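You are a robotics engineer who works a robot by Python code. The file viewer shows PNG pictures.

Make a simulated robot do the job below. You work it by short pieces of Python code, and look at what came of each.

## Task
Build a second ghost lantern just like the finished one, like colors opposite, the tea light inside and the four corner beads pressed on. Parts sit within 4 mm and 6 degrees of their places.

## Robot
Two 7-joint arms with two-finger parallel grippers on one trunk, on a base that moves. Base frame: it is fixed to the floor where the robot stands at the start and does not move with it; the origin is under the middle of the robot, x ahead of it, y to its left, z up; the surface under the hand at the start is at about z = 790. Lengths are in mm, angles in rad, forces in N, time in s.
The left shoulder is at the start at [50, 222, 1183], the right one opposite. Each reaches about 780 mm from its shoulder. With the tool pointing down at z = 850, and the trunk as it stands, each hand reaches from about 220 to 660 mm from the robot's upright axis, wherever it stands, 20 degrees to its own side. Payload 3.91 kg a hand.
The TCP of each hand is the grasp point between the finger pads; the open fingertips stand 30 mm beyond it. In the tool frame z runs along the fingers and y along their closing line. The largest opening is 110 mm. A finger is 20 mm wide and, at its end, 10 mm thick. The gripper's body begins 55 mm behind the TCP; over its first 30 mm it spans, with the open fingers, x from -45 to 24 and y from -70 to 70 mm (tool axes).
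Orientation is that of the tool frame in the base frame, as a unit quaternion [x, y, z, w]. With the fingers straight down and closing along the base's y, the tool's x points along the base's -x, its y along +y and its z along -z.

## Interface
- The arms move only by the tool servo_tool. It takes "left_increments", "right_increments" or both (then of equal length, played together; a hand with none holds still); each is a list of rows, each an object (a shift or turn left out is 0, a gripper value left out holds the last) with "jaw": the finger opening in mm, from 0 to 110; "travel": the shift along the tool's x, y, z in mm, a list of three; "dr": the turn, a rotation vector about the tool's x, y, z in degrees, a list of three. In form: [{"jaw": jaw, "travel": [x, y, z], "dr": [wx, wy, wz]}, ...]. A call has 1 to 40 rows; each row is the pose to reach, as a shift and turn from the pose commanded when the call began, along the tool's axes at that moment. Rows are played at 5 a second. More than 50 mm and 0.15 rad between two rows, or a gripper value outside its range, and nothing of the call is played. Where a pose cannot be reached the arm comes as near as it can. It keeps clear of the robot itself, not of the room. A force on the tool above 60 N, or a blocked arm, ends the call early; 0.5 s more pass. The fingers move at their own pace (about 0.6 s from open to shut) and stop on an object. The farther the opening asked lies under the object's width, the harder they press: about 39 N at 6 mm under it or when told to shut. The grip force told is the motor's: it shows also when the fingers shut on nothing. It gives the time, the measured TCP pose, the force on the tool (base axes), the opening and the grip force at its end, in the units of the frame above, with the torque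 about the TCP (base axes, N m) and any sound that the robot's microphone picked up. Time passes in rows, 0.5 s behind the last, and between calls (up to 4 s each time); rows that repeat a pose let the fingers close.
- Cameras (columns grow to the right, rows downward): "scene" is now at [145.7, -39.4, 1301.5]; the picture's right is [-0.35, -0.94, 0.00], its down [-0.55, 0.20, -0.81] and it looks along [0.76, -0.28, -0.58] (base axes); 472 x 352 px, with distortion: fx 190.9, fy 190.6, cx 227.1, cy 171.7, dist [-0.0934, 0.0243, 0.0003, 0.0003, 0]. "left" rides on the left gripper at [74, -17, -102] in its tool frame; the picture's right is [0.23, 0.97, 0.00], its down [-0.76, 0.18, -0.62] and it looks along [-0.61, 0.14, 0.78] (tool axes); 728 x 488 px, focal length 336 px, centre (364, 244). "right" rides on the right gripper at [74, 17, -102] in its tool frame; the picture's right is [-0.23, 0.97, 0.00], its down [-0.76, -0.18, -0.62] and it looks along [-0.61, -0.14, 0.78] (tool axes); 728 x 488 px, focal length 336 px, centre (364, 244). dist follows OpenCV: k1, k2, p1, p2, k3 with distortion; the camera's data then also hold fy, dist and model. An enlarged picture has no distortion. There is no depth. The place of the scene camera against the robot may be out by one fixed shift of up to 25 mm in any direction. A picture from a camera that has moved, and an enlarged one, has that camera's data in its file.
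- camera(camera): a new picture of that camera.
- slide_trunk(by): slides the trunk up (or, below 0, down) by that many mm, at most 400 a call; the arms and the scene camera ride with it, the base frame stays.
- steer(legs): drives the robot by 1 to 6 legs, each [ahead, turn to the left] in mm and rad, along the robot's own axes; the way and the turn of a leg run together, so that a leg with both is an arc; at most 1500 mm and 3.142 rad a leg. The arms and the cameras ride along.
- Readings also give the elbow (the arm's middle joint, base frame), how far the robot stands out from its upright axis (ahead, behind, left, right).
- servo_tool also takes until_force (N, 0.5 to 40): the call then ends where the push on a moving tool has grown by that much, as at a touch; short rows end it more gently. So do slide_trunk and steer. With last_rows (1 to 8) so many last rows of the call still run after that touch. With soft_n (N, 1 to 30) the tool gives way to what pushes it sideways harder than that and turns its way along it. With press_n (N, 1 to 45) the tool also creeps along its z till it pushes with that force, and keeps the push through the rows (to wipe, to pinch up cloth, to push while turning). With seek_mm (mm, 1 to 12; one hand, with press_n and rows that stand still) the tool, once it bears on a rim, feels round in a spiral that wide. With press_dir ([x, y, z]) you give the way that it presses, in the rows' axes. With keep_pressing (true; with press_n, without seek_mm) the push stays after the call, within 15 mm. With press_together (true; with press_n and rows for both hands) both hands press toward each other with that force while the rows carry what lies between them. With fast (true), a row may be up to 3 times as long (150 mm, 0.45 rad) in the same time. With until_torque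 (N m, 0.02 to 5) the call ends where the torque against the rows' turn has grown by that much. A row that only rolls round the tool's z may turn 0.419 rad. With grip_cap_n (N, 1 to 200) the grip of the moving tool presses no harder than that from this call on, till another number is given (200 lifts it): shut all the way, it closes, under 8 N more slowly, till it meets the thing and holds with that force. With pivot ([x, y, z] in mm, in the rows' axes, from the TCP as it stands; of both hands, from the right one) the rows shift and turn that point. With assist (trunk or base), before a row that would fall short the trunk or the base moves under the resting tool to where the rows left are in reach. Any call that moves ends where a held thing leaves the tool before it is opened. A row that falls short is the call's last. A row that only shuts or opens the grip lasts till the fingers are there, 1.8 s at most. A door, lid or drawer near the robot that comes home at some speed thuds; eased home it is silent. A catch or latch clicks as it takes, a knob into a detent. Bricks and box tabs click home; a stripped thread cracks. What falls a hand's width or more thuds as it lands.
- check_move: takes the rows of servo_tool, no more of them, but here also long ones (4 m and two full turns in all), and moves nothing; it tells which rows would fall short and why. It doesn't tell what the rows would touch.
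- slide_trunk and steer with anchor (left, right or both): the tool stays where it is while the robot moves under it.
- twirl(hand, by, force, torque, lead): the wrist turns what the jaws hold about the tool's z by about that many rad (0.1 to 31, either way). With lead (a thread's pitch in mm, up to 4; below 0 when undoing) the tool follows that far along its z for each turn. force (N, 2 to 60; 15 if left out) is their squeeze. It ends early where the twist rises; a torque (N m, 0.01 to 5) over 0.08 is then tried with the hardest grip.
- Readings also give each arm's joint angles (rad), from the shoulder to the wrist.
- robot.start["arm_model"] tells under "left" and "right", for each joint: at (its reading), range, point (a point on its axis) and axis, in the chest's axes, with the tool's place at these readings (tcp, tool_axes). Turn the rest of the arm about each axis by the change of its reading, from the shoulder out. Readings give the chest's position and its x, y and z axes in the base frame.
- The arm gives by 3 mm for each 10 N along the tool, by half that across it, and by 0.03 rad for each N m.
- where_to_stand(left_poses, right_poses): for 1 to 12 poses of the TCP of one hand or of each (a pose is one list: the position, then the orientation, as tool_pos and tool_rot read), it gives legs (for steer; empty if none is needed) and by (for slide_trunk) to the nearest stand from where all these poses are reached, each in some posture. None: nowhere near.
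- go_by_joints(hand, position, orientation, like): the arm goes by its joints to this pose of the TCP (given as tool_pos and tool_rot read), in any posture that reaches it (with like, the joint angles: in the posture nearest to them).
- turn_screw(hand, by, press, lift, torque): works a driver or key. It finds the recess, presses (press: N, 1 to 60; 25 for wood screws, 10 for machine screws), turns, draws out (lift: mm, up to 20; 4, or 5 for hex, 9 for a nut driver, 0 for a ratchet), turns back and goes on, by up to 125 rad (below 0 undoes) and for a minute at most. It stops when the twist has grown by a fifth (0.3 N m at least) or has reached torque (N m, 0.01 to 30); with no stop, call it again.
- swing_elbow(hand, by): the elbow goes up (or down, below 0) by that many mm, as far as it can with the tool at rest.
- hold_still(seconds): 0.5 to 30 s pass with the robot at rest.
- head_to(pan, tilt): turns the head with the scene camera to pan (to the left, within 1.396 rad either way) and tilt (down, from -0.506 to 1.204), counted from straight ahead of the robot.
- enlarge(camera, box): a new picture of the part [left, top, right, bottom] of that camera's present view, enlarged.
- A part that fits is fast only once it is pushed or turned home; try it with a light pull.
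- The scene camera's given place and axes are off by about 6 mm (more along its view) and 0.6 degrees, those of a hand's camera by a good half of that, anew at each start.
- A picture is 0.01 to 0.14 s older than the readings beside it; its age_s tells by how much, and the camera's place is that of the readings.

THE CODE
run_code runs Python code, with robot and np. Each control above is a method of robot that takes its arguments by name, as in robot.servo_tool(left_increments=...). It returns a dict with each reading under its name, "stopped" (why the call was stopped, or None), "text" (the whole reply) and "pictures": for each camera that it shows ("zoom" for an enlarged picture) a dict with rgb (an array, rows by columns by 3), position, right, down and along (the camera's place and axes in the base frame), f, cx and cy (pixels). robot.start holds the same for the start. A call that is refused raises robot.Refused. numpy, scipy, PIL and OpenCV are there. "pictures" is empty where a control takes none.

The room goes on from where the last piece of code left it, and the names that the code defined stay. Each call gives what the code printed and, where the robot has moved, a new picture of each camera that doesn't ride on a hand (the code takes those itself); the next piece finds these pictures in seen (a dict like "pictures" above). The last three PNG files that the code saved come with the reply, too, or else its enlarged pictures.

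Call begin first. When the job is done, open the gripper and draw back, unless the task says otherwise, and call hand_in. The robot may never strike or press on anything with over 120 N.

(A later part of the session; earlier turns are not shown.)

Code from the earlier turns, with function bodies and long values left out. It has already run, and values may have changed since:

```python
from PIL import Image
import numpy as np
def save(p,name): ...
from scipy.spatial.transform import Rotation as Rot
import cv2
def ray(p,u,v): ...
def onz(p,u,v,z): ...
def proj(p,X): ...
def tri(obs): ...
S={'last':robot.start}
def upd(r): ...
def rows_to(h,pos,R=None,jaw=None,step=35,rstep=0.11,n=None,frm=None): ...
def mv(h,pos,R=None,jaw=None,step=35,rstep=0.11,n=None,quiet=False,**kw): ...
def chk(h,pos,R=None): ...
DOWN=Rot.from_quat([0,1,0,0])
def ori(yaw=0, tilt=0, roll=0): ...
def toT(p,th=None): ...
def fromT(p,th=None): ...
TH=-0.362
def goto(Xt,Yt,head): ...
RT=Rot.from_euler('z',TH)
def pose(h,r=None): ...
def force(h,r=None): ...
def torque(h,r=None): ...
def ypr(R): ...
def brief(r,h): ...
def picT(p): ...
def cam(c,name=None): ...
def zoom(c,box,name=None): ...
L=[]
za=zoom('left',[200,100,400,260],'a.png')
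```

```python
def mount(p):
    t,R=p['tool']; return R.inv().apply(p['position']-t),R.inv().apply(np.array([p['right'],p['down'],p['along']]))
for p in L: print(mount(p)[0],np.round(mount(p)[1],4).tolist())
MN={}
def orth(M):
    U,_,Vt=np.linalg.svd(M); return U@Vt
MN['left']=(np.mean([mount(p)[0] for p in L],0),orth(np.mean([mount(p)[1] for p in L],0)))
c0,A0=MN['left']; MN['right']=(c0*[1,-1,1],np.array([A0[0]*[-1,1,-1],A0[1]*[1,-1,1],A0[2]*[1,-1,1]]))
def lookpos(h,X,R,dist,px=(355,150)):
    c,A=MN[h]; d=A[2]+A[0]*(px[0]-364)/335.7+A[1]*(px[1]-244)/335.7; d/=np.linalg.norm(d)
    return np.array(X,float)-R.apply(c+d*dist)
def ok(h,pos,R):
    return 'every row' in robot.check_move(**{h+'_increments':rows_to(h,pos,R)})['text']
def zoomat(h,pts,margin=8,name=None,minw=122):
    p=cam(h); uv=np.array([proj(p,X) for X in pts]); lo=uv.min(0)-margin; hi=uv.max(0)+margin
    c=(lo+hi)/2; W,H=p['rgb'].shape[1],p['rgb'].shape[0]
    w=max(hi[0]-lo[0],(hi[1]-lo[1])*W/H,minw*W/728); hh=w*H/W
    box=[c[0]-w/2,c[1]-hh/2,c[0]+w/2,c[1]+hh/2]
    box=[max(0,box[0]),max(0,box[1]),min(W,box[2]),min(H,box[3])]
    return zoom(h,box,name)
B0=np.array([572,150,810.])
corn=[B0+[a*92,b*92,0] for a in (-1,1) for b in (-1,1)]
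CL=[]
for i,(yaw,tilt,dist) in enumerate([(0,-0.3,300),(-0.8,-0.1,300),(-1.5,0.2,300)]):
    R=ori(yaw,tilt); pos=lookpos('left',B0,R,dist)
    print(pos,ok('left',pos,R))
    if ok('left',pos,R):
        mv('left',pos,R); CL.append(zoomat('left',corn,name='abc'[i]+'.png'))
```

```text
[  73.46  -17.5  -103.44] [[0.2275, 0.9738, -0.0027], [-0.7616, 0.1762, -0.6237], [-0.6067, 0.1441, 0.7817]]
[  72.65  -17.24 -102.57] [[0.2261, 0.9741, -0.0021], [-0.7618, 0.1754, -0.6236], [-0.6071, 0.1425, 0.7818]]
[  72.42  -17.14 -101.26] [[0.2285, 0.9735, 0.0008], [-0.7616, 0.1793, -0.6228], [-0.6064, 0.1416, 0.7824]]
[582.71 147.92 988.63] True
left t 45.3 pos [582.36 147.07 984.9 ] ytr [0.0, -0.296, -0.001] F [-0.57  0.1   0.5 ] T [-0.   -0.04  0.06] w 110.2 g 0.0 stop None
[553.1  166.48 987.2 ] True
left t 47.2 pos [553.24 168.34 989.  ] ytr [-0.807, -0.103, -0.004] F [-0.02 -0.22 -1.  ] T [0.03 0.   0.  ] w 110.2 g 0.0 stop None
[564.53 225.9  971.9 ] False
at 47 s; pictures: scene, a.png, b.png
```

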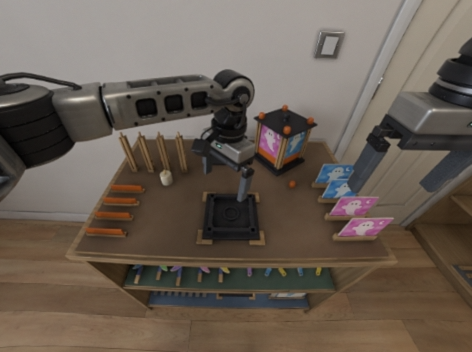

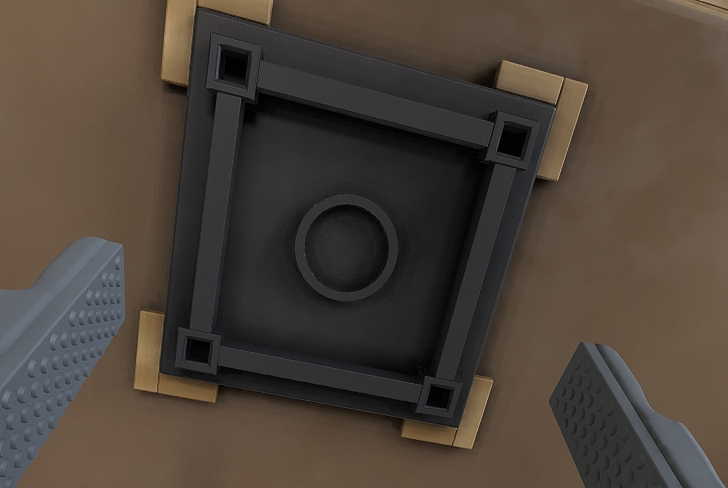

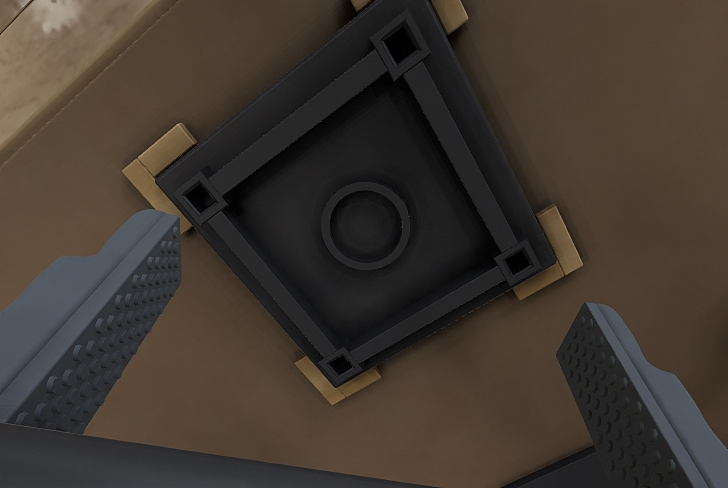

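```python
for i in range(3):
    r=upd(robot.hold_still(seconds=0.5)); brief(r,'left'); p=cam('left'); print(p['position'],mount(p)[0],np.round(mount(p)[1][2],4).tolist(), r['chest position'])
R=ori(-0.4,-0.1); pos=lookpos('left',B0,R,300)
r=mv('left',pos,R); print(pos, r['pictures'].keys())
for i in range(4):
    p=cam('left'); print(p['position'],mount(p)[0])
    r=upd(robot.hold_still(seconds=0.5)); brief(r,'left'); p=cam('left'); print(p['position'],mount(p)[0],np.round(mount(p)[1][2],4).tolist(), r['chest position'])
```

```text
left t 47.7 pos [553.39 168.5  989.  ] ytr [-0.802, -0.103, -0.003] F [ 0.04 -0.95  0.1 ] T [-0.01  0.01 -0.03] w 110.2 g 0.0 stop None
[ 497.25  200.71 1098.3 ] [  73.11  -18.33 -102.25] [-0.6075, 0.1407, 0.7818] [135.0, 124.4, 1205.9]
left t 48.2 pos [553.33 168.37 988.9 ] ytr [-0.802, -0.103, -0.003] F [ 0.04 -0.09  0.6 ] T [ 0.   -0.01  0.02] w 110.2 g 0.1 stop None
[ 498.55  200.66 1099.8 ] [  72.4   -17.3  -103.94] [-0.6074, 0.1397, 0.7821] [135.0, 124.5, 1205.9]
left t 48.7 pos [553.33 168.37 988.9 ] ytr [-0.802, -0.103, -0.003] F [-0.69 -0.15  0.3 ] T [-0.03 -0.02  0.  ] w 110.2 g 0.0 stop None
[ 498.45  200.63 1099.8 ] [  72.44  -17.39 -103.93] [-0.6074, 0.1397, 0.7821] [135.0, 124.5, 1205.9]
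left t 50.0 pos [550.03 159.31 988.6 ] ytr [-0.395, -0.101, 0.005] F [ 0.55 -0.33  0.3 ] T [-0.03  0.02  0.01] w 110.2 g 0.0 stop None
[548.17 157.82 987.2 ] dict_keys([])
[ 484.5   165.19 1096.  ] [  73.26  -19.26 -100.62]
left t 50.5 pos [549.64 159.49 988.6 ] ytr [-0.397, -0.098, 0.004] F [-0.45 -0.49 -0.2 ] T [-0.02 -0.01  0.  ] w 110.2 g 0.0 stop None
[ 484.04  165.55 1096.  ] [  73.1   -19.36 -100.78] [-0.6068, 0.1419, 0.7822] [135.0, 124.5, 1205.9]
[ 484.04  165.55 1096.  ] [  73.1   -19.36 -100.78]
left t 51.0 pos [549.7  159.62 988.7 ] ytr [-0.397, -0.098, 0.004] F [0.64 0.56 1.2 ] T [-0.01 -0.    0.01] w 110.2 g 0.1 stop None
[ 483.68  165.95 1096.3 ] [  73.61  -19.28 -100.93] [-0.6057, 0.1404, 0.7832] [135.0, 124.5, 1205.9]
[ 483.68  165.95 1096.3 ] [  73.61  -19.28 -100.93]
left t 51.5 pos [549.7  159.62 988.7 ] ytr [-0.397, -0.098, 0.004] F [-0.16  0.15 -0.1 ] T [0.01 0.01 0.  ] w 110.2 g 0.2 stop None
[ 483.68  165.95 1096.3 ] [  73.61  -19.28 -100.93] [-0.6057, 0.1404, 0.7832] [135.0, 124.5, 1205.9]
[ 483.68  165.95 1096.3 ] [  73.61  -19.28 -100.93]
left t 52.0 pos [549.7  159.62 988.7 ] ytr [-0.397, -0.098, 0.004] F [ 0.04 -0.09 -0.1 ] T [0.04 0.03 0.01] w 110.2 g 0.1 stop None
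[ 483.58  165.91 1096.3 ] [  73.68  -19.35 -100.92] [-0.6056, 0.1403, 0.7832] [135.0, 124.5, 1205.9]
at 52 s; pictures: scene
```

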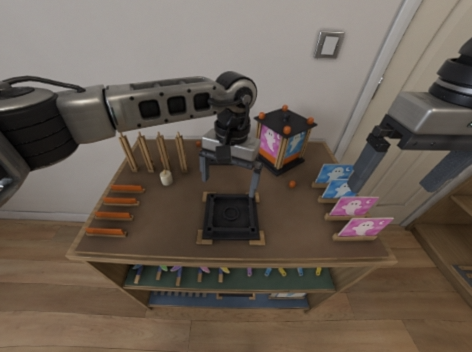

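```python
for n,a,b in [('NR',(234,67),(200,196)),('NL',(512,140),(401,45)),('FR',(197.5,350.5),(340,362)),('FL',(438.5,396.5),(517,262)),('ring',(346.5,247),(365.5,226))]:
    print(n,tri([(CL[0],*a),(CL[1],*b)]))
for uv in [(213,34),(263,47),(254,100),(205,88)]: print(onz(CL[0],*uv,818))
B0=np.array([568,146,810.]); corn=[B0+[a*88,b*88,0] for a in (-1,1) for b in (-1,1)]
def settle(t=0.5): return upd(robot.hold_still(seconds=t))
CL.append(zoomat('left',corn))
for i,(yaw,tilt,roll,dist) in enumerate([(-1.3,-0.1,0,330),(-1.6,-0.2,0,340),(-0.8,-0.4,0,340),(0.4,-0.2,0,330),(0.8,-0.3,0,330),(0,0.2,0,330),(0,0.45,0,330),(0,-0.1,-0.4,330),(-0.3,0.1,-0.2,420),(0,-0.2,0,450)]):
    R=ori(yaw,tilt,roll); pos=lookpos('left',B0,R,dist)
    o=ok('left',pos,R); print(i,pos,o)
    if o:
        mv('left',pos,R,quiet=True); settle(); CL.append(zoomat('left',corn))
def sheet(ps,name,cols=3,w=485):
    ims=[Image.fromarray(p['rgb'] if isinstance(p,dict) else p) for p in ps]; h=int(w*488/728)
    rows=(len(ims)+cols-1)//cols; out=Image.new('RGB',(w*cols,h*rows))
    for i,im in enumerate(ims): out.paste(im.resize((w,h),Image.LANCZOS),((i%cols)*w,(i//cols)*h))
    out.save(name)
sheet(CL[2:],'a.png')
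```

```text
NR (array([503.43,  83.67, 820.92]), [array([-0.8, -2.2]), array([1.6, 0.7])])
NL (array([504.28, 208.97, 825.41]), [array([-0.2, -0.7]), array([0.6, 0.3])])
FR (array([630.95,  82.42, 817.82]), [array([-1. , -2.6]), array([1.9, 1. ])])
FL (array([628.46, 208.62, 826.13]), [array([-0.6, -1.8]), array([1.5, 0.9])])
ring (array([566.17, 146.47, 815.55]), [array([-0.3, -1. ]), array([0.8, 0.4])])
[493.81  73.44 818.  ]
[493.61  94.51 818.  ]
[514.23  93.83 818.  ]
[514.47  72.61 818.  ]
0 [ 555.11  177.41 1015.83] False
1 [ 563.78  161.07 1027.96] False
2 [ 584.63  122.19 1026.58] False
3 [ 557.59  137.24 1018.17] True
4 [ 576.35  148.83 1018.43] True
5 [474.96 141.98 996.68] True
6 [431.67 141.98 967.86] True
7 [ 534.28  222.46 1001.15] True
8 [ 469.8   223.28 1080.52] True
9 [ 531.72  134.24 1135.63] True
at 66 s; pictures: scene, a.png
```

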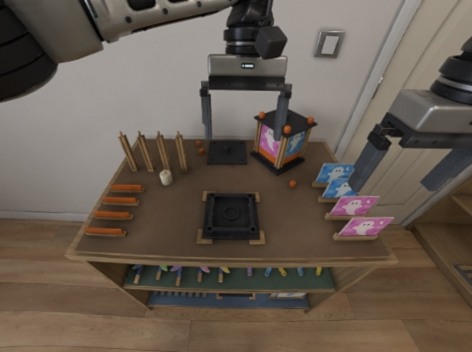

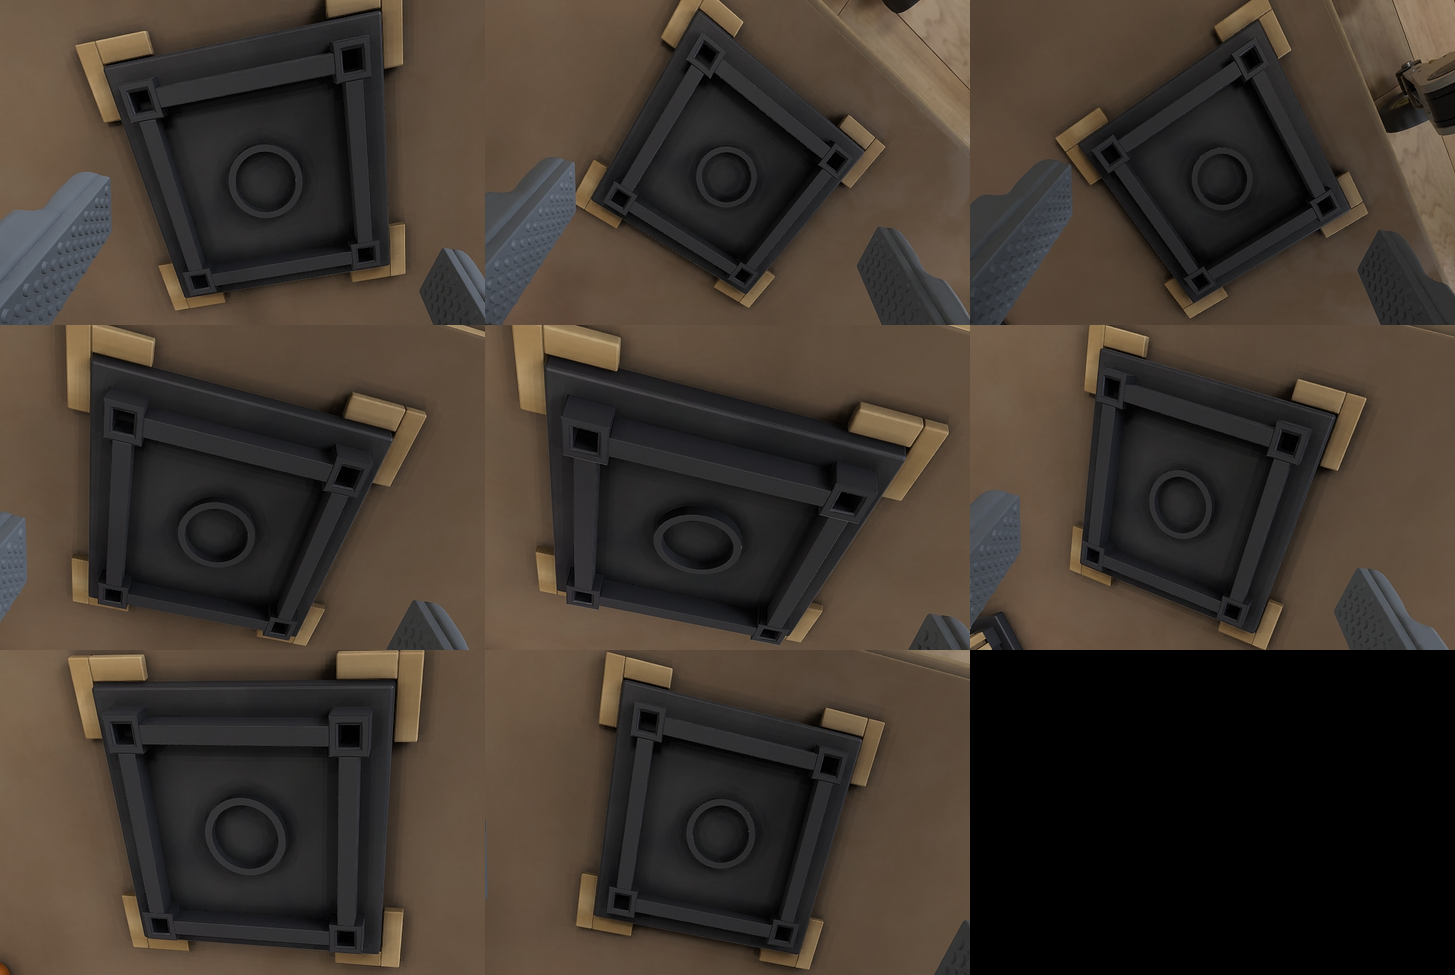

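```python
def series(h,lst,out):
    for i,(yaw,tilt,roll,dist) in enumerate(lst):
        R=ori(yaw,tilt,roll); pos=lookpos(h,B0,R,dist)
        o=ok(h,pos,R); print(i,pos,o)
        if o:
            r=mv(h,pos,R,quiet=True); settle(); out.append(zoomat(h,corn))
            if r['stopped']: print(r['stopped']); break
series('left',[(1.2,-0.1,0,340),(1.6,0.1,0,340),(2.2,-0.1,0,340),(2.7,-0.2,0,340),(3.1,-0.2,0,340),(2.0,-0.3,0,400),(0.8,0,0,400)],CL)
mv('left',[420,430,1130],ori(0,0))
CR=[]
series('right',[(0,0.45,0,330),(0,0.2,0,330),(0,-0.2,0,330),(0.5,-0.1,0,330),(0,-0.1,0.4,330),(-0.5,-0.2,0,340),(-1.0,-0.2,0,350),(-1.6,0.1,0,350),(-2.2,-0.1,0,350),(-2.7,-0.2,0,350),(-3.1,-0.2,0,350),(-2.0,-0.3,0,420),(-0.8,0,0,420),(0,-0.2,0,450),(0.3,0.1,0.2,420)],CR)
sheet(CL[10:],'a.png',cols=4,w=364); sheet(CR,'b.png',cols=4,w=364)
```

```text
0 [ 559.07  110.18 1025.38] True
1 [ 574.96   67.49 1013.81] True
2 [ 593.32  119.13 1025.38] True
3 [ 583.5   143.83 1027.96] True
4 [ 583.12  150.04 1027.96] True
5 [ 575.27  150.62 1087.96] True
6 [ 517.67   81.93 1075.89] True
left t 86.2 pos [ 419.81  430.04 1130.4 ] ytr [-0.002, -0.004, -0.003] F [ 0.21  0.29 -0.6 ] T [0.01 0.01 0.02] w 110.2 g 0.1 stop None
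0 [435.17 166.6  969.52] True
1 [478.76 166.6  997.42] True
2 [ 558.79  166.6  1017.38] True
3 [ 531.91  149.76 1015.42] True
4 [ 538.14   84.98 1007.23] True
5 [ 568.75  170.38 1027.14] True
6 [ 580.32  169.19 1036.91] True
7 [ 593.21  224.64 1022.97] True
8 [ 607.37  161.18 1034.49] True
9 [ 589.41  130.79 1036.91] True
10 [ 581.8   123.66 1036.91] True
11 [ 594.48  129.52 1106.35] True
12 [ 531.82  227.66 1094.28] True
13 [ 536.88  180.38 1134.55] True
14 [ 468.4    89.84 1085.17] True
at 119 s; pictures: scene, a.png, b.png
```

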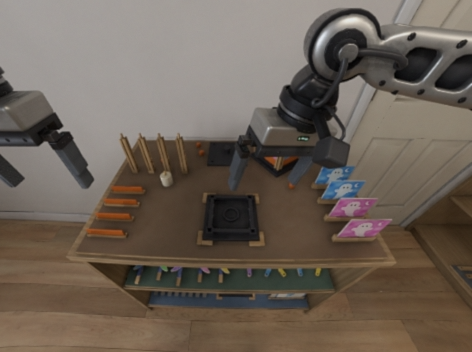

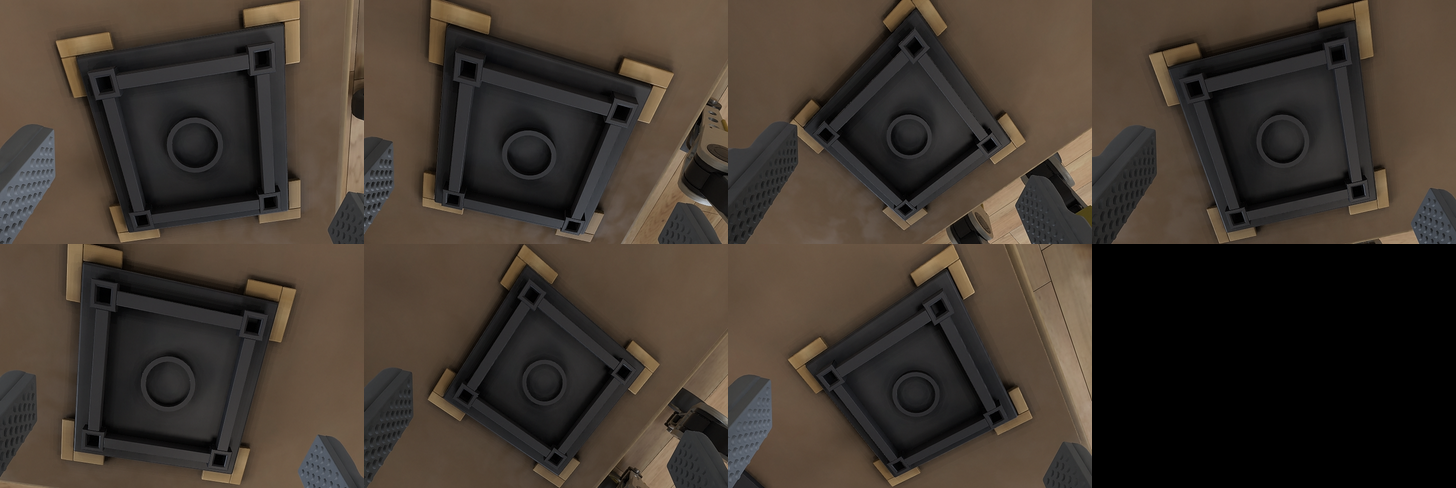

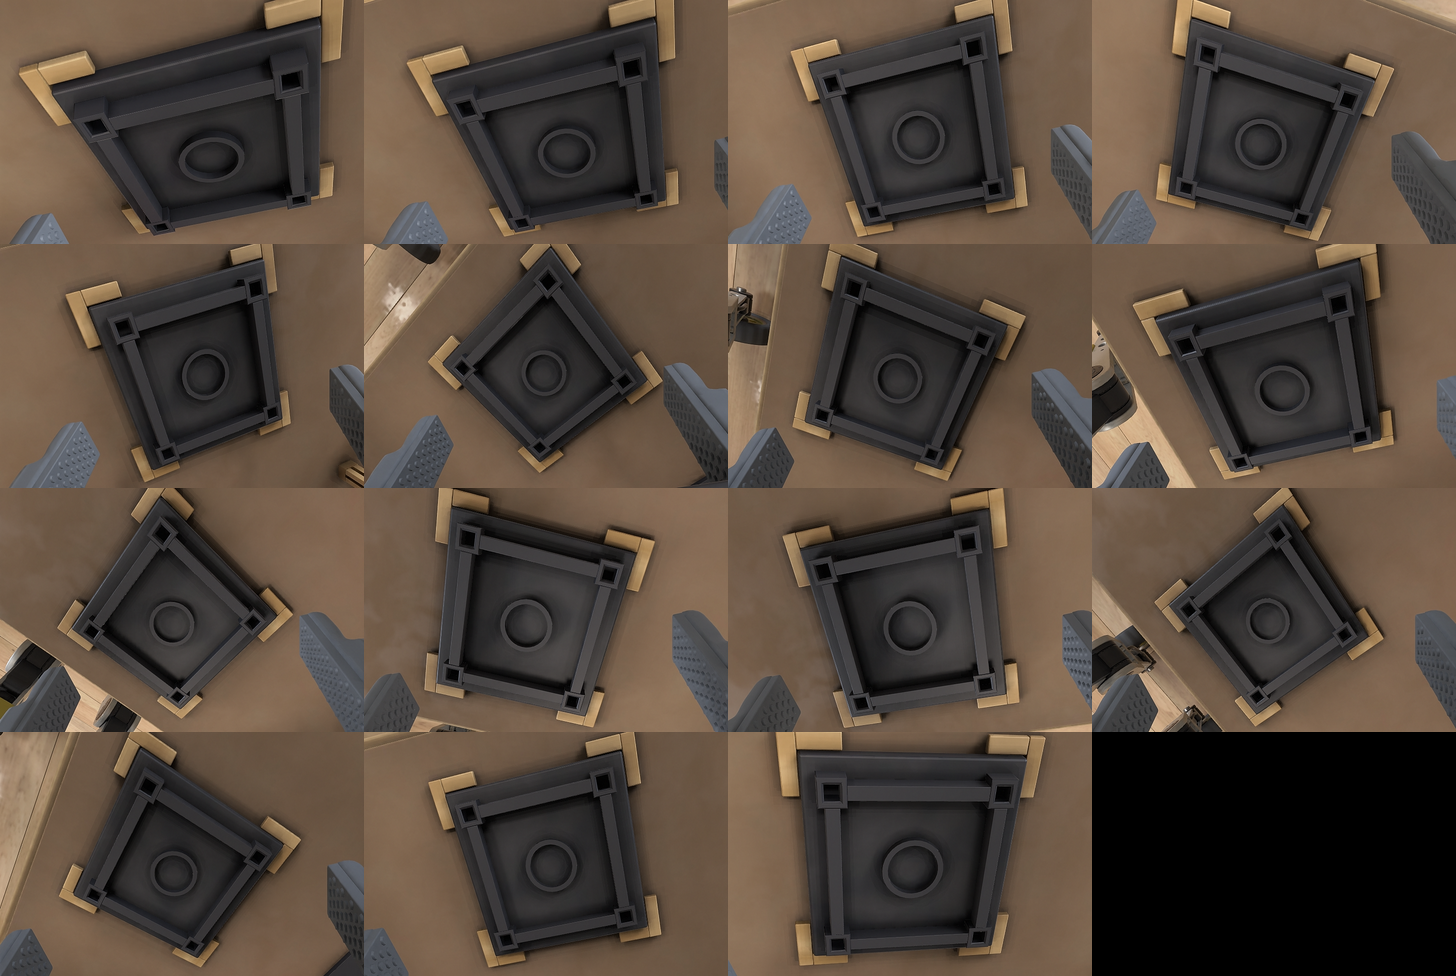

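```python
from scipy.optimize import least_squares
from scipy.ndimage import map_coordinates, gaussian_filter
for h,C in (('left',CL[2:]),('right',CR)):
    cs=np.array([mount(p)[0] for p in C]); As=[mount(p)[1] for p in C]; A=orth(np.mean(As,0))
    print(h,cs.mean(0),cs.std(0),np.round(A,4).tolist(),np.std([Rot.from_matrix(orth(a)@A.T).as_rotvec() for a in As],0)*1000)
    MN[h]=(cs.mean(0),A)
cm=(MN['left'][0]+MN['right'][0]*[1,-1,1])/2; print(cm)
def projm(p,X,pos=None,A=None):
    pos=p['position'] if pos is None else pos
    A=np.array([p['right'],p['down'],p['along']]) if A is None else A
    d=(np.atleast_2d(X)-pos)@A.T
    return np.c_[p['cx']+p['f']*d[:,0]/d[:,2],p['cy']+p['f']*d[:,1]/d[:,2]]
def holes(p):
    g=gaussian_filter(p['rgb'].astype(float).mean(2),1.0); out=[]
    for sx in (-1,1):
        for sy in (-1,1):
            X=np.array([567+sx*63,146+sy*63,819.]); u,v=projm(p,X)[0]; s=p['f']/np.linalg.norm(X-p['position'])
            gg=gaussian_filter(g,s*2.5); r=int(7*s)
            x0,y0=int(max(0,u-r)),int(max(0,v-r)); w=gg[y0:int(v+r),x0:int(u+r)]
            j,i=np.unravel_index(w.argmin(),w.shape); out.append((sx,sy,x0+i,y0+j))
    return out
V=CL+CR
HO=[holes(p) for p in V]
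ims=[]
for p,ho in zip(V,HO):
    im=p['rgb'].copy()
    for _,_,u,v in ho: cv2.circle(im,(int(u),int(v)),4,(255,0,0),-1)
    ims.append(im)
sheet(ims,'a.png',cols=6,w=270)
```

```text
left [  73.87  -17.98 -102.3 ] [1.24 1.21 0.76] [[0.2271, 0.9739, -0.0004], [-0.7622, 0.1775, -0.6225], [-0.6061, 0.1417, 0.7826]] [1.36 1.57 1.59]
right [  74.23   17.6  -101.83] [0.7  0.91 0.8 ] [[-0.227, 0.9739, -0.0], [-0.7616, -0.1775, -0.6233], [-0.607, -0.1415, 0.782]] [1.38 1.8  1.08]
[  74.05  -17.79 -102.07]
at 119 s; pictures: a.png
```

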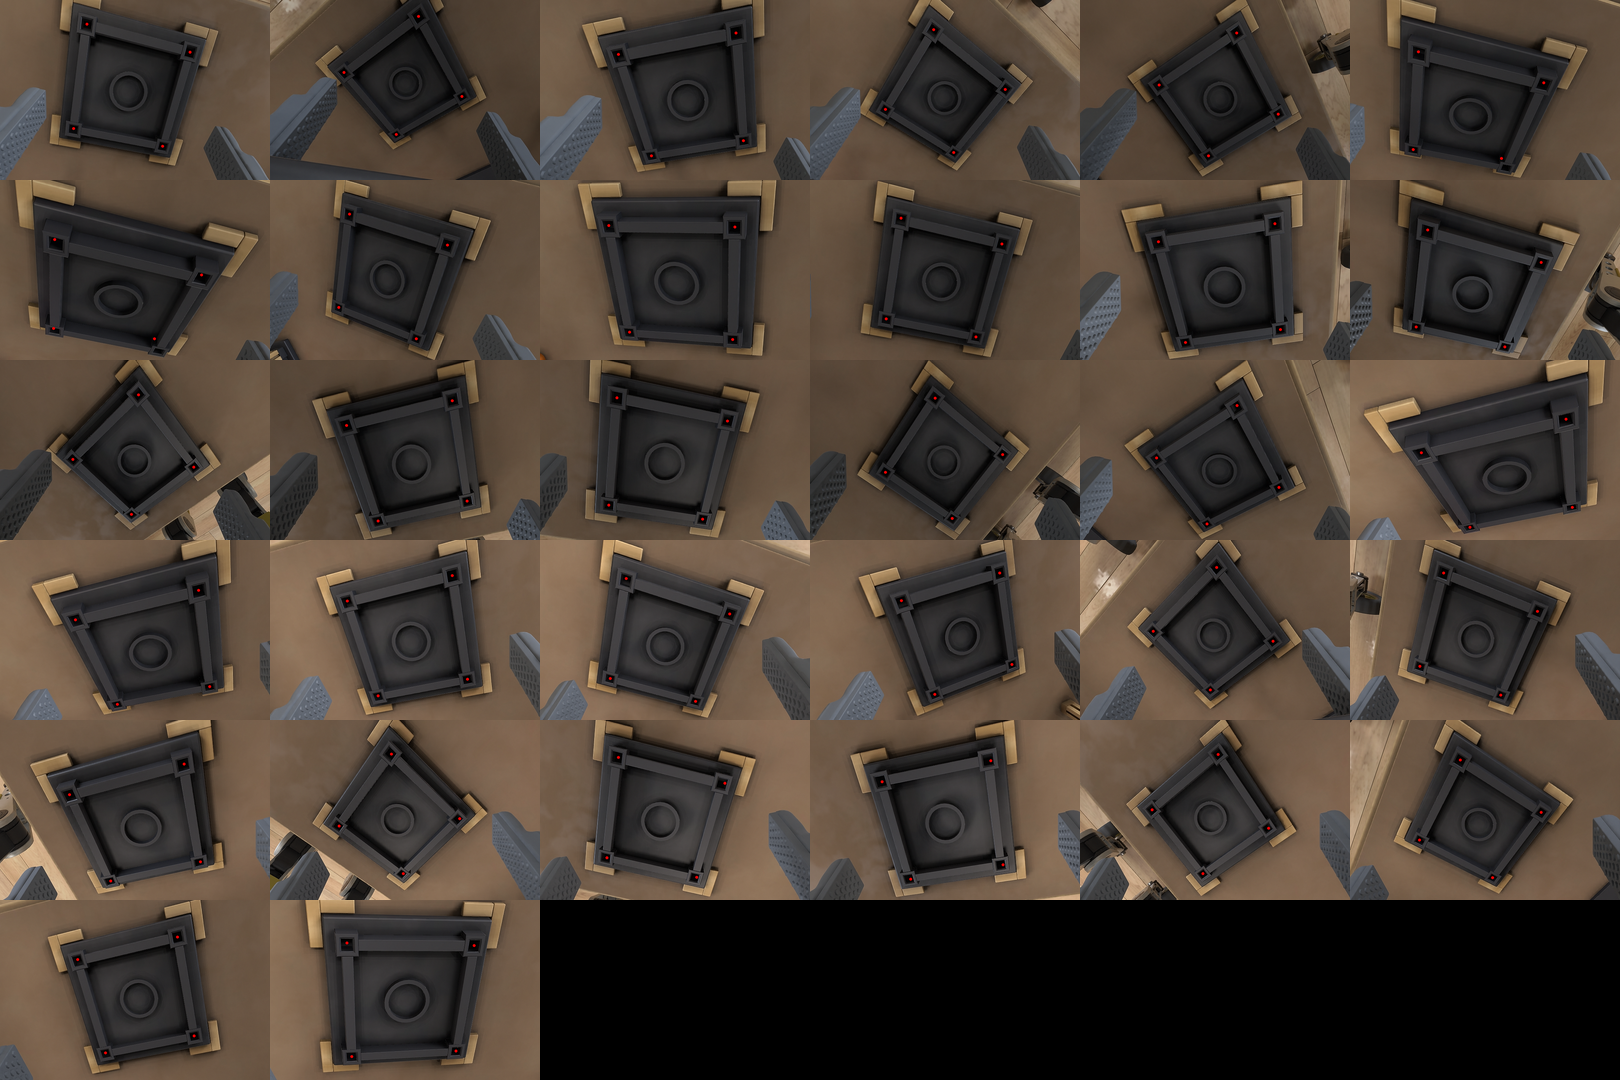

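```python
Anom=orth((MN['left'][1]+np.array([MN['right'][1][0]*[-1,1,-1],MN['right'][1][1]*[1,-1,1],MN['right'][1][2]*[1,-1,1]]))/2)
cnom=np.array([74.05,-17.5,-102.05])
MN['left']=(cnom,Anom); MN['right']=(cnom*[1,-1,1],np.array([Anom[0]*[-1,1,-1],Anom[1]*[1,-1,1],Anom[2]*[1,-1,1]]))
def toolest(p):
    # tool pose, mean of the tool reading and of what the camera data imply
    c,A=MN[p['cam']]; t1,R1=p['tool']
    Aw=orth(np.array([p.get('right0',p['right']),p.get('down0',p['down']),p.get('along0',p['along'])]))
    R2=Rot.from_matrix(Aw.T@A); R=R1*Rot.from_rotvec(0.6*(R1.inv()*R2).as_rotvec())
    t2=p.get('position0',p['position'])-R.apply(c)
    return (t1+t2)/2,R
def campose(h,t,R,m):
    c,A=MN[h]; return t+R.apply(c+m[:3]),R.apply(Rot.from_rotvec(m[3:]).apply(A))
TE=[toolest(p) for p in V]
def viewpose(i,mL,mR,e):
    h=V[i]['cam']; pos,A=campose(h,*TE[i],mL if h=='left' else mR)
    return pos+e[:3],Rot.from_rotvec(e[3:]).apply(A)
def bw(g,P):
    c,s=np.cos(g[2]),np.sin(g[2]); P=np.atleast_2d(P)
    return np.c_[g[0]+c*P[:,0]-s*P[:,1],g[1]+s*P[:,0]+c*P[:,1],P[:,2]]
N=len(V)
def res1(x):
    g=x[:5]; mL=x[5:11]; mR=x[11:17]; E=x[17:].reshape(N,6); out=[]
    for i,p in enumerate(V):
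        pos,A=viewpose(i,mL,mR,E[i]); ho=np.array(HO[i],float)
        P=bw(g,np.c_[ho[:,0]*g[3],ho[:,1]*g[3],np.full(4,g[4])])
        out.append((projm(p,P,pos,A)-ho[:,2:]).ravel()/2)
    out.append((E/[.6,.6,.6,.001,.001,.001]).ravel()); out.append(mL/[3,3,3,.006,.006,.006]); out.append(mR/[3,3,3,.006,.006,.006])
    return np.concatenate(out)
x0=np.r_[567,146,0,63,819,np.zeros(12+6*N)]
xs=np.r_[1,1,.01,1,1,np.tile([1,1,1,.003,.003,.003],2+N)]
s1=least_squares(res1,x0,x_scale=xs,loss='soft_l1',max_nfev=12); x1=s1.x
print(x1[:5].tolist(),x1[5:8],x1[8:11]*1000,x1[11:14],x1[14:17]*1000, np.median(np.abs(s1.fun[:8*N]))*2)
```

```text
[566.6922525772918, 148.9621925497115, -0.005636432190123388, 60.774163684313805, 826.913956142756] [-3.15  2.11  2.91] [-1.97  4.98  0.76] [-3.63  2.47 -0.15] [-0.19  1.66 -1.94] 0.6137958527757803
at 119 s; pictures: none, as the robot has not moved
```

```python
GR=[gaussian_filter(p['rgb'].astype(float).mean(2),0.8) for p in V]
def basemodel(g):
    # g: bx,by,yaw,a,zr,wr,rin,rout,zring ; returns points, normals (toward bright side), tangents
    P=[];Nn=[];Tn=[]
    for k in range(4):
        c,s=np.cos(k*np.pi/2),np.sin(k*np.pi/2); n=np.array([c,s,0]); t=np.array([-s,c,0])
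        for sg in (-1,1):
            for q in np.linspace(-42,42,10):
                P.append(n*(g[3]+sg*g[5])+t*q+[0,0,g[4]]); Nn.append(-sg*n); Tn.append(t)
    for an in np.linspace(0,2*np.pi,24,endpoint=False):
        n=np.array([np.cos(an),np.sin(an),0]); t=np.array([-n[1],n[0],0])
        P.append(n*g[6]+[0,0,g[8]]);Nn.append(n);Tn.append(t)
        P.append(n*g[7]+[0,0,g[8]]);Nn.append(-n);Tn.append(t)
    g0=[0,0,g[2]]
    return bw(g,np.array(P)),bw(g0,np.array(Nn)),bw(g0,np.array(Tn))
def findedges(p,G,P,Nn,Tn,pos,A,rng=5,thr=0.6,polar=True):
    uv=projm(p,P,pos,A); t=projm(p,P+Tn,pos,A)-uv; t/=np.linalg.norm(t,axis=1)[:,None]
    n=np.c_[-t[:,1],t[:,0]]; nn=projm(p,P+Nn,pos,A)-uv; n*=np.sign((n*nn).sum(1))[:,None]
    ss=np.arange(-rng,rng+.01,.25); prof=0
    for q in (-3,-1.5,0,1.5,3):
        pts=uv[:,None]+n[:,None]*ss[None,:,None]+t[:,None]*q
        prof=prof+map_coordinates(G,[pts[...,1]-0.5,pts[...,0]-0.5],order=1,mode='nearest')/5
    d=(prof[:,4:]-prof[:,:-4])
    if not polar: d=np.abs(d)
    j=d.argmax(1); s=ss[2:-2][j]; good=(d.max(1)>thr)&(j>0)&(j<d.shape[1]-1)&(uv[:,0]>6)&(uv[:,1]>6)&(uv[:,0]<G.shape[1]-6)&(uv[:,1]<G.shape[0]-6)
    return uv+n*s[:,None],n,good
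g=np.array([x1[0],x1[1],x1[2],x1[3],x1[4]+1,5.5,18.5,22.5,x1[4]-7]); x2=np.r_[g,x1[5:]]
from scipy.sparse import lil_matrix
for it,rng in enumerate((8,5,3,3)):
    g=x2[:9];E=x2[21:].reshape(N,6); P,Nn,Tn=basemodel(g)
    ED=[findedges(p,GR[i],P,Nn,Tn,*viewpose(i,x2[9:15],x2[15:21],E[i]),rng=rng) for i,p in enumerate(V)]
    def res2(x):
        P,_,_=basemodel(x[:9]); E=x[21:].reshape(N,6); out=[]
        for i,p in enumerate(V):
            uv,n,good=ED[i]; r=((projm(p,P,*viewpose(i,x[9:15],x[15:21],E[i]))-uv)*n).sum(1)*good
            out.append(np.sign(r)*np.sqrt(np.log1p((r/0.6)**2))*0.6)
        out.append((E/[.6,.6,.6,.001,.001,.001]).ravel()); out.append(x[9:15]/[3,3,3,.006,.006,.006]); out.append(x[15:21]/[3,3,3,.006,.006,.006])
        return np.concatenate(out)
    M=len(P); 
    def jac(x):
        r0=res2(x); J=np.zeros((len(r0),len(x))); sc=np.r_[1,1,.01,1,1,1,1,1,1,np.tile([1,1,1,.003,.003,.003],2+N)]*1e-3
        for k in range(21):
            y=x.copy(); y[k]+=sc[k]; J[:,k]=(res2(y)-r0)/sc[k]
        for k in range(6):
            y=x.copy(); y[21+k::6]+=sc[21+k]; d=(res2(y)-r0)/sc[21+k]
            for i in range(N):
                J[i*M:(i+1)*M,21+6*i+k]=d[i*M:(i+1)*M]; J[N*M+6*i+k,21+6*i+k]=d[N*M+6*i+k]
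        return J
    s2=least_squares(res2,x2,jac=jac,x_scale='jac',max_nfev=15); x2=s2.x
    print(x2[:9].round(3).tolist(),x2[9:12],x2[12:15]*1000,x2[15:18],x2[18:21]*1000,np.median(np.abs(s2.fun[:N*M])),np.mean([e[2].mean() for e in ED]),x2[21:].reshape(N,6).std(0)*[1,1,1,1e3,1e3,1e3])
cov=np.linalg.inv(s2.jac.T@s2.jac); print(np.sqrt(np.diag(cov))[:21]*np.r_[1,1,1e3,1,1,1,1,1,1,np.tile([1,1,1,1e3,1e3,1e3],2)])
ims=[]
for i in (0,6,17,24):
    im=np.clip(V[i]['rgb']*2.0,0,255).astype(np.uint8); P,_,_=basemodel(x2[:9])
    for u,v in projm(V[i],P,*viewpose(i,x2[9:15],x2[15:21],x2[21:].reshape(N,6)[i])): cv2.circle(im,(int(u),int(v)),1,(255,0,0),-1)
    ims.append(im)
sheet(ims,'a.png',cols=2,w=728)
```

```text
[567.137, 149.232, -0.003, 60.116, 829.138, 4.975, 19.66, 23.975, 821.289] [-3.3   2.55  5.63] [-0.87  2.42  1.72] [-4.42  2.92  1.72] [ 0.76  1.97 -3.17] 0.16577208262919646 0.985595703125 [0.38 0.4  0.35 0.33 0.35 0.2 ]
[567.138, 149.236, -0.004, 60.124, 829.093, 4.972, 19.677, 23.988, 821.261] [-3.36  2.46  5.62] [-1.39  2.67  2.22] [-4.42  3.08  1.76] [ 0.99  1.88 -2.54] 0.21088585790419176 0.9912109375 [0.38 0.4  0.35 0.32 0.34 0.22]
[567.135, 149.24, -0.004, 60.13, 829.083, 4.969, 19.68, 23.989, 821.234] [-3.34  2.5   5.58] [-1.2   2.69  2.06] [-4.35  2.98  1.76] [ 0.75  1.74 -2.74] 0.22292248317617758 0.977294921875 [0.38 0.4  0.34 0.33 0.34 0.22]
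[567.138, 149.242, -0.004, 60.131, 829.085, 4.968, 19.681, 23.994, 821.24] [-3.35  2.53  5.56] [-1.25  2.72  2.39] [-4.39  3.06  1.73] [ 0.86  1.83 -2.44] 0.22682117538950772 0.977294921875 [0.38 0.4  0.34 0.32 0.34 0.22]
[0.14 0.14 2.66 0.16 0.54 0.02 0.06 0.07 0.55 0.51 0.57 0.97 1.37 1.13 2.69 0.53 0.64 1.02 1.47 1.16 2.69]
at 119 s; pictures: a.png
```

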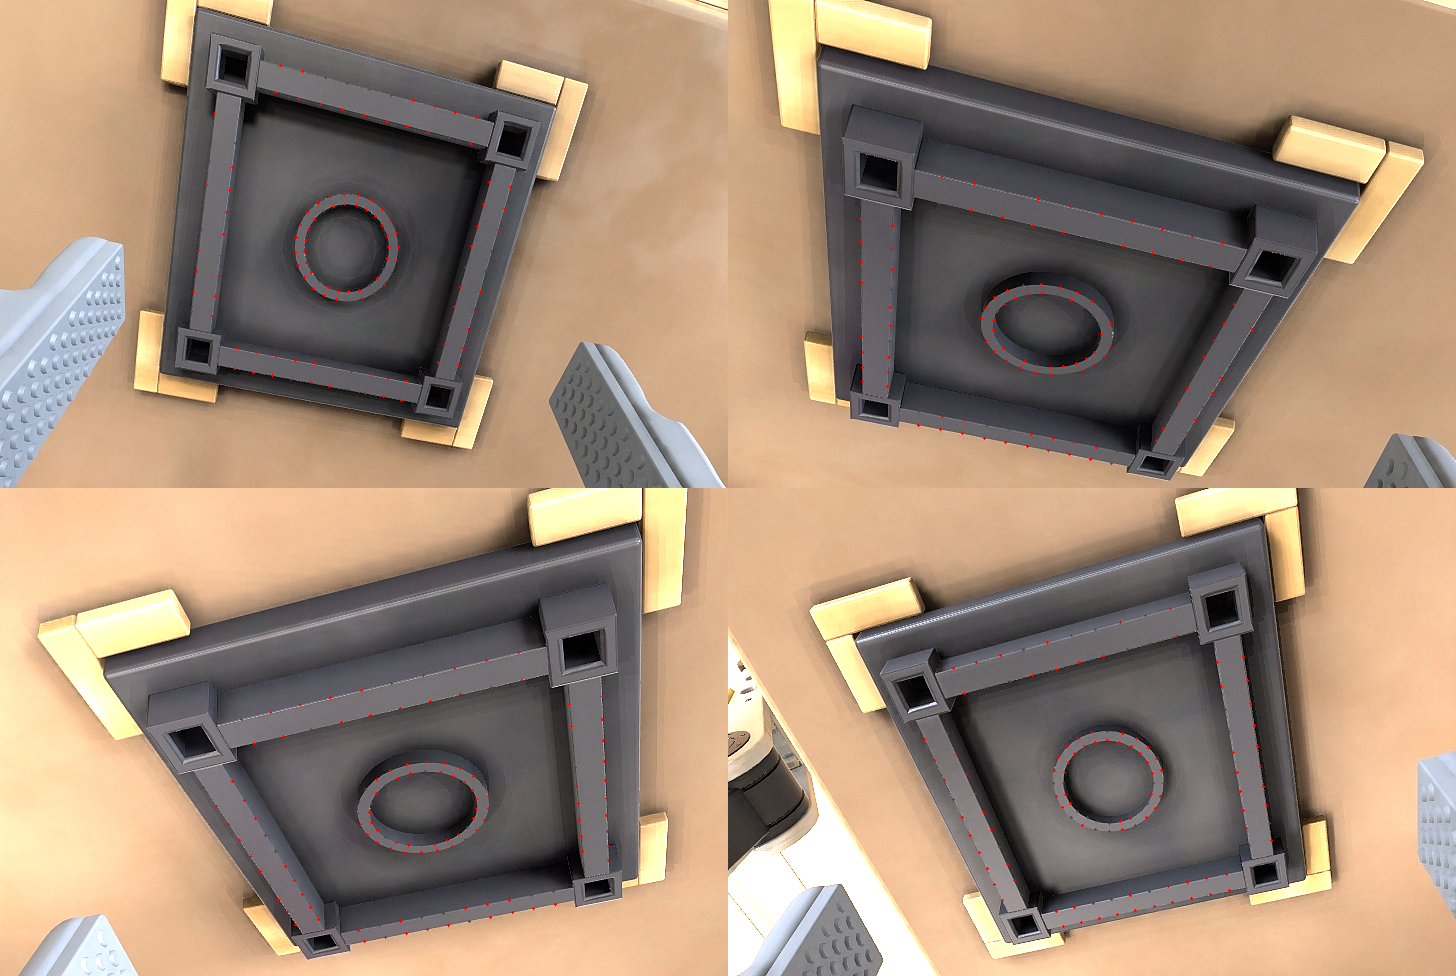

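```python
MC={'left':x2[9:15].copy(),'right':x2[15:21].copy()}; GB=x2[:9].copy()
def fix(p):
    if p['cam']=='scene' or 'position0' in p: return p
    for k in ('position','right','down','along'): p[k+'0']=p[k]
    t,R=toolest(p); p['est']=(t,R); pos,A=campose(p['cam'],t,R,MC[p['cam']])
    p['position']=pos; p['right'],p['down'],p['along']=A; p['cx']-=0.5; p['cy']-=0.5   # pixel-centre convention
    return p
_cam,_zoom=cam,zoom
def cam(c,name=None): return fix(_cam(c,name))
def zoom(c,box,name=None): return fix(_zoom(c,box,name))
for p in L: fix(p)
def box3(c,d): return [np.array(c)+np.array([a,b,e])*d for a in (-1,1) for b in (-1,1) for e in (-1,1)]
def look(h,X,d,yaw,tilt,roll=0,dist=330,name=None,px=(355,150)):
    R=ori(yaw,tilt,roll); pos=lookpos(h,X,R,dist,px)
    if not ok(h,pos,R):
        print('not in reach',pos); chk(h,pos,R); return None
    r=mv(h,pos,R,quiet=True); r=settle(); brief(r,h)
    return zoomat(h,box3(X,np.array(d)),margin=3,name=name)
FLn=np.array([850,-40,900.])
F1=look('right',FLn,[90,90,100],-0.5,0.6,dist=400,name='a.png')
F2=look('right',FLn,[90,90,100],0.35,0.6,dist=400,name='b.png')
```

```text
right t 121.8 pos [ 677.34   84.88 1075.7 ] ytr [-0.501, 0.599, 0.001] F [-0.27 -0.42  0.2 ] T [0. 0. 0.] w 109.8 g 0.0 stop None
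right t 124.3 pos [ 639.49  -84.83 1081.2 ] ytr [0.346, 0.601, 0.001] F [ 0.07 -0.19  0.1 ] T [-0.03  0.02 -0.01] w 109.8 g 0.0 stop None
at 124 s; pictures: scene, a.png, b.png
```

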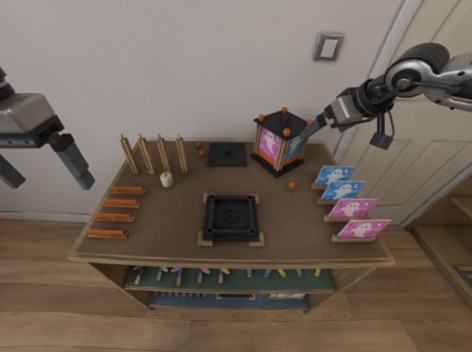

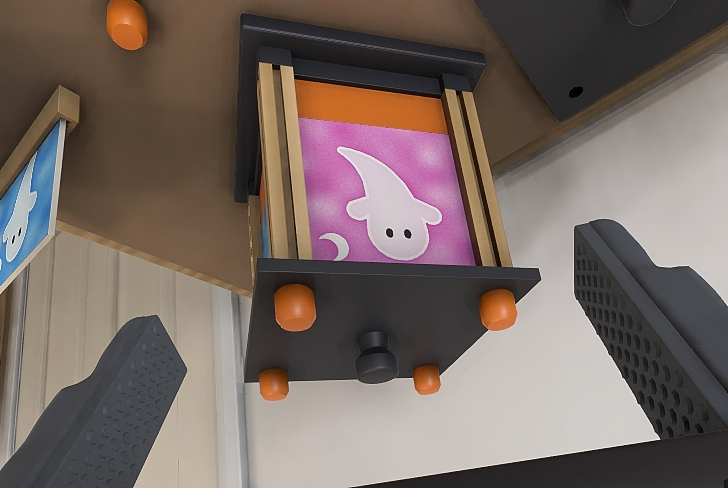

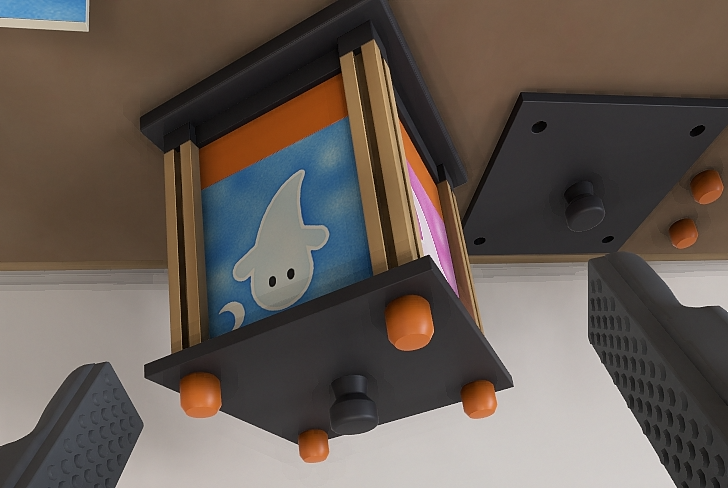

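```python
for n,a,b in [('lidbot',(258,258),(430,256)),('lidtop',(257,272),(436,270)),('lidtop2',(541,281),(513,386)),('lidtop3',(245,382),(145,378)),('beadN',(295,307),(410,322)),('beadP',(498,310),(479,399)),('beadB',(273,385),(200,395)),('knob',(377,368),(354,417)),('postbot',(259,62),(375,39)),('hole',(575.5,92),(479.5,241))]:
    print(n,*tri([(F1,*a),(F2,*b)]))
Pn=np.array([500,-200,860.])
P1=look('right',Pn,[60,65,60],0.0,0.3,dist=330,name='a.png')
P2=look('right',Pn+[50,0,0],[100,65,60],-0.7,0.0,dist=360,name='b.png')
P3=look('right',Pn+[70,0,0],[100,65,60],-3.0,0.1,dist=360,name='c.png')
```

```text
lidbot [740.27 -20.13 970.8 ] [array([-0., -0.]), array([-0.,  0.])]
lidtop [738.38 -19.51 979.39] [array([-0.3, -0.5]), array([-0.1,  0.7])]
lidtop2 [871.6   70.5  978.05] [array([-0.4, -1.2]), array([-0.1,  1.1])]
lidtop3 [ 832.15 -151.68  977.56] [array([-0. , -0.1]), array([0. , 0.2])]
beadN [767.32 -25.12 987.08] [array([-0.2, -0.4]), array([-0. ,  0.5])]
beadP [866.48  43.47 987.34] [array([-0.2, -0.6]), array([-0. ,  0.6])]
beadB [ 835.76 -124.53  987.6 ] [array([-0.1, -0.4]), array([0. , 0.6])]
knob [851.83 -40.32 999.39] [array([-0.1, -0.2]), array([-0. ,  0.3])]
postbot [753.24 -22.42 830.27] [array([-0.2, -0.4]), array([-0.1,  0.5])]
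hole [943.99 106.09 811.54] [array([-0.1, -0.3]), array([-0. ,  0.2])]
right t 126.8 pos [ 395.77 -180.22 1035.2 ] ytr [0.0, 0.296, 0.001] F [ 0.13 -0.06 -0.4 ] T [-0.02 -0.02 -0.06] w 109.8 g 0.1 stop None
right t 129.1 pos [ 517.42 -146.23 1090.  ] ytr [-0.701, 0.002, -0.003] F [ 0.26 -0.12 -1.  ] T [ 0.01 -0.03 -0.03] w 109.8 g 0.0 stop None
right t 134.1 pos [ 654.8  -208.84 1081.8 ] ytr [-3.0, 0.095, -0.002] F [-0.36 -0.46 -0.6 ] T [0.01 0.01 0.02] w 109.8 g 0.1 stop None
at 134 s; pictures: scene, a.png, b.png, c.png
```

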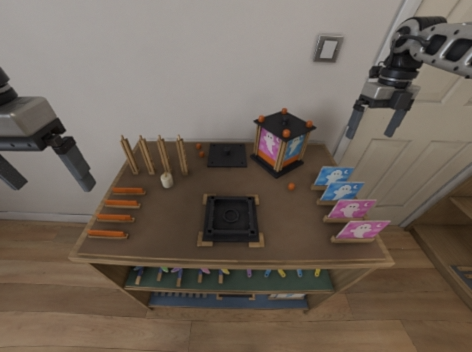

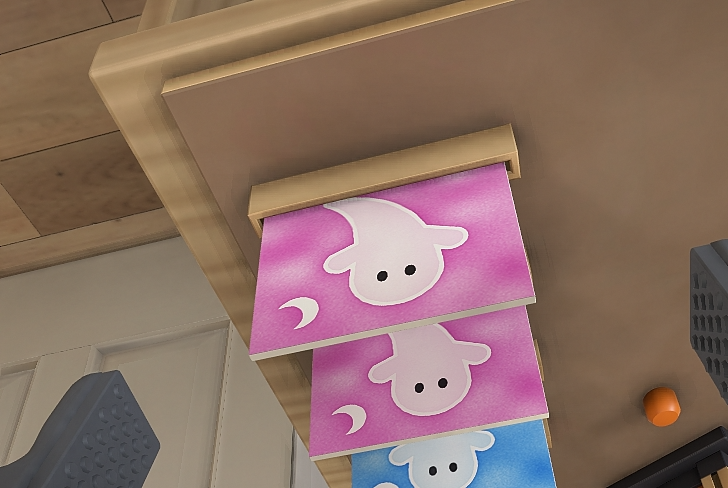

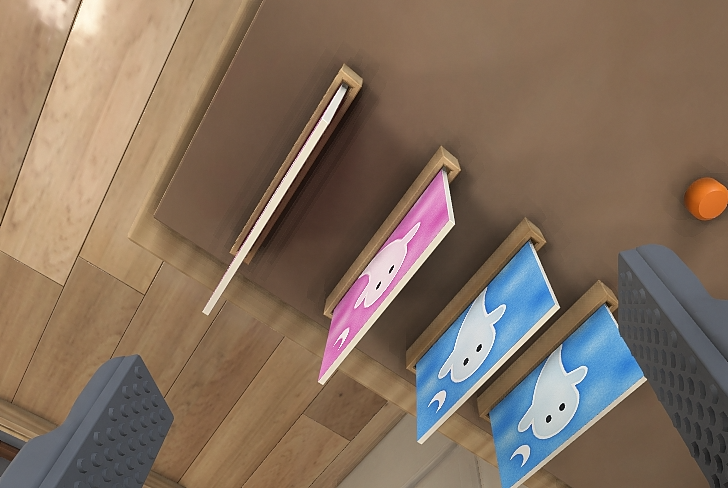

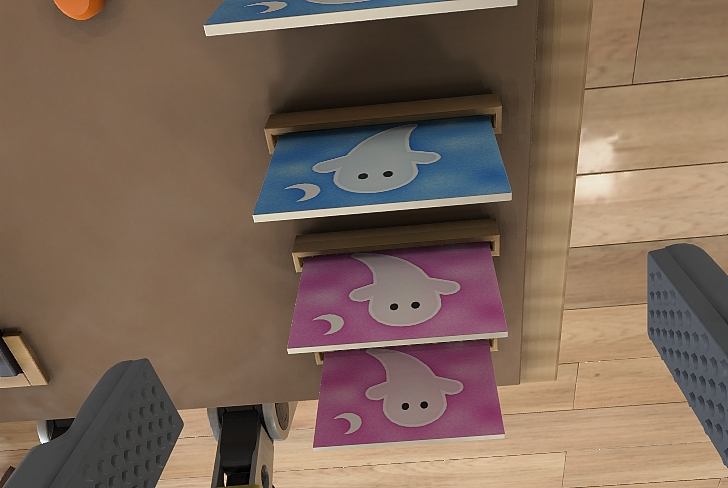

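```python
print('p1R',*tri([(P1,250.5,357.5),(P2,205,314),(P3,504.5,436.5)]))
print('p1L',*tri([(P1,535,300),(P2,343,88),(P3,314,447.5)]))
print('p2R',*tri([(P1,310,458.5),(P2,321,382),(P3,507.5,334.5)]))
print('p2L',*tri([(P1,548.5,415.5),(P2,452,222),(P3,287.5,351)]))
print('p3R',*tri([(P2,420,443),(P3,511.5,196.5)]))
print('p3L',*tri([(P2,558,306),(P3,253,219)]))
print('p4L',*tri([(P2,646,379),(P3,205,31)]))
print('matcorner',*tri([(P1,162,95),(P2,155,216),(P3,519,383)]))
print('holder',*tri([(P1,519,176),(P2,360,88)]))
print('bead',*tri([(P1,662,407),(P2,707,199)]))
mv('right',[450,-130,1130],ori(-1.5,0)); mv('right',[420,-130,1130],ori(0,0))
St=np.array([570,525,825.])
S1=look('left',St,[100,62,20],0.0,0.1,dist=330,name='a.png')
S2=look('left',St,[100,62,20],0.9,0.1,dist=330,name='b.png')
```

```text
p1R [ 487.84 -254.02  911.79] [array([-1.2,  0.8]), array([-0.9,  0. ]), array([-1.3, -0.8])]
p1L [ 488.22 -141.11  908.65] [array([10. , -9.2]), array([-12.2,  22. ]), array([-9.6, -1.3])]
p2R [ 555.79 -254.05  911.57] [array([-0.6,  0.1]), array([-1.3,  1. ]), array([-2.1, -0.9])]
p2L [ 556.32 -145.81  911.92] [array([-1. , -0.1]), array([-0.7,  0.4]), array([-1.6, -0.1])]
p3R [ 624.05 -254.52  912.18] [array([-1.3,  0.8]), array([-1.8, -1. ])]
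p3L [ 624.24 -146.13  912.11] [array([-1.3,  0.5]), array([-1.5, -0.5])]
p4L [ 692.18 -147.11  913.05] [array([-0.7,  0.2]), array([-1.1, -0.4])]
matcorner [ 437.16 -278.85  802.13] [array([-0.7, -0.4]), array([-0.7,  1.1]), array([-1.3, -0.4])]
holder [ 497.73 -139.86  824.85] [array([-0.9,  0.6]), array([ 0.2, -0.9])]
bead [696.32 -65.59 813.91] [array([-0.2,  0.1]), array([ 0.1, -0.2])]
right t 137.4 pos [ 450.66 -130.88 1131.4 ] ytr [-1.498, 0.004, -0.001] F [ 0.13 -0.06  0.  ] T [-0.02 -0.01  0.01] w 109.8 g 0.1 stop None
right t 140.6 pos [ 420.64 -128.99 1130.6 ] ytr [0.004, 0.001, 0.008] F [0.78 1.04 0.3 ] T [-0.    0.03  0.  ] w 109.8 g 0.1 stop None
left t 142.8 pos [ 499.01  523.88 1018.8 ] ytr [0.001, 0.102, 0.0] F [-0.06 -0.98  0.7 ] T [ 0.01 -0.01 -0.02] w 110.2 g 0.0 stop None
left t 145.4 pos [ 526.97  464.74 1023.  ] ytr [0.899, 0.101, 0.003] F [ 0.72 -0.48 -0.3 ] T [-0.01  0.02 -0.01] w 110.2 g 0.1 stop None
at 145 s; pictures: scene, a.png, b.png
```

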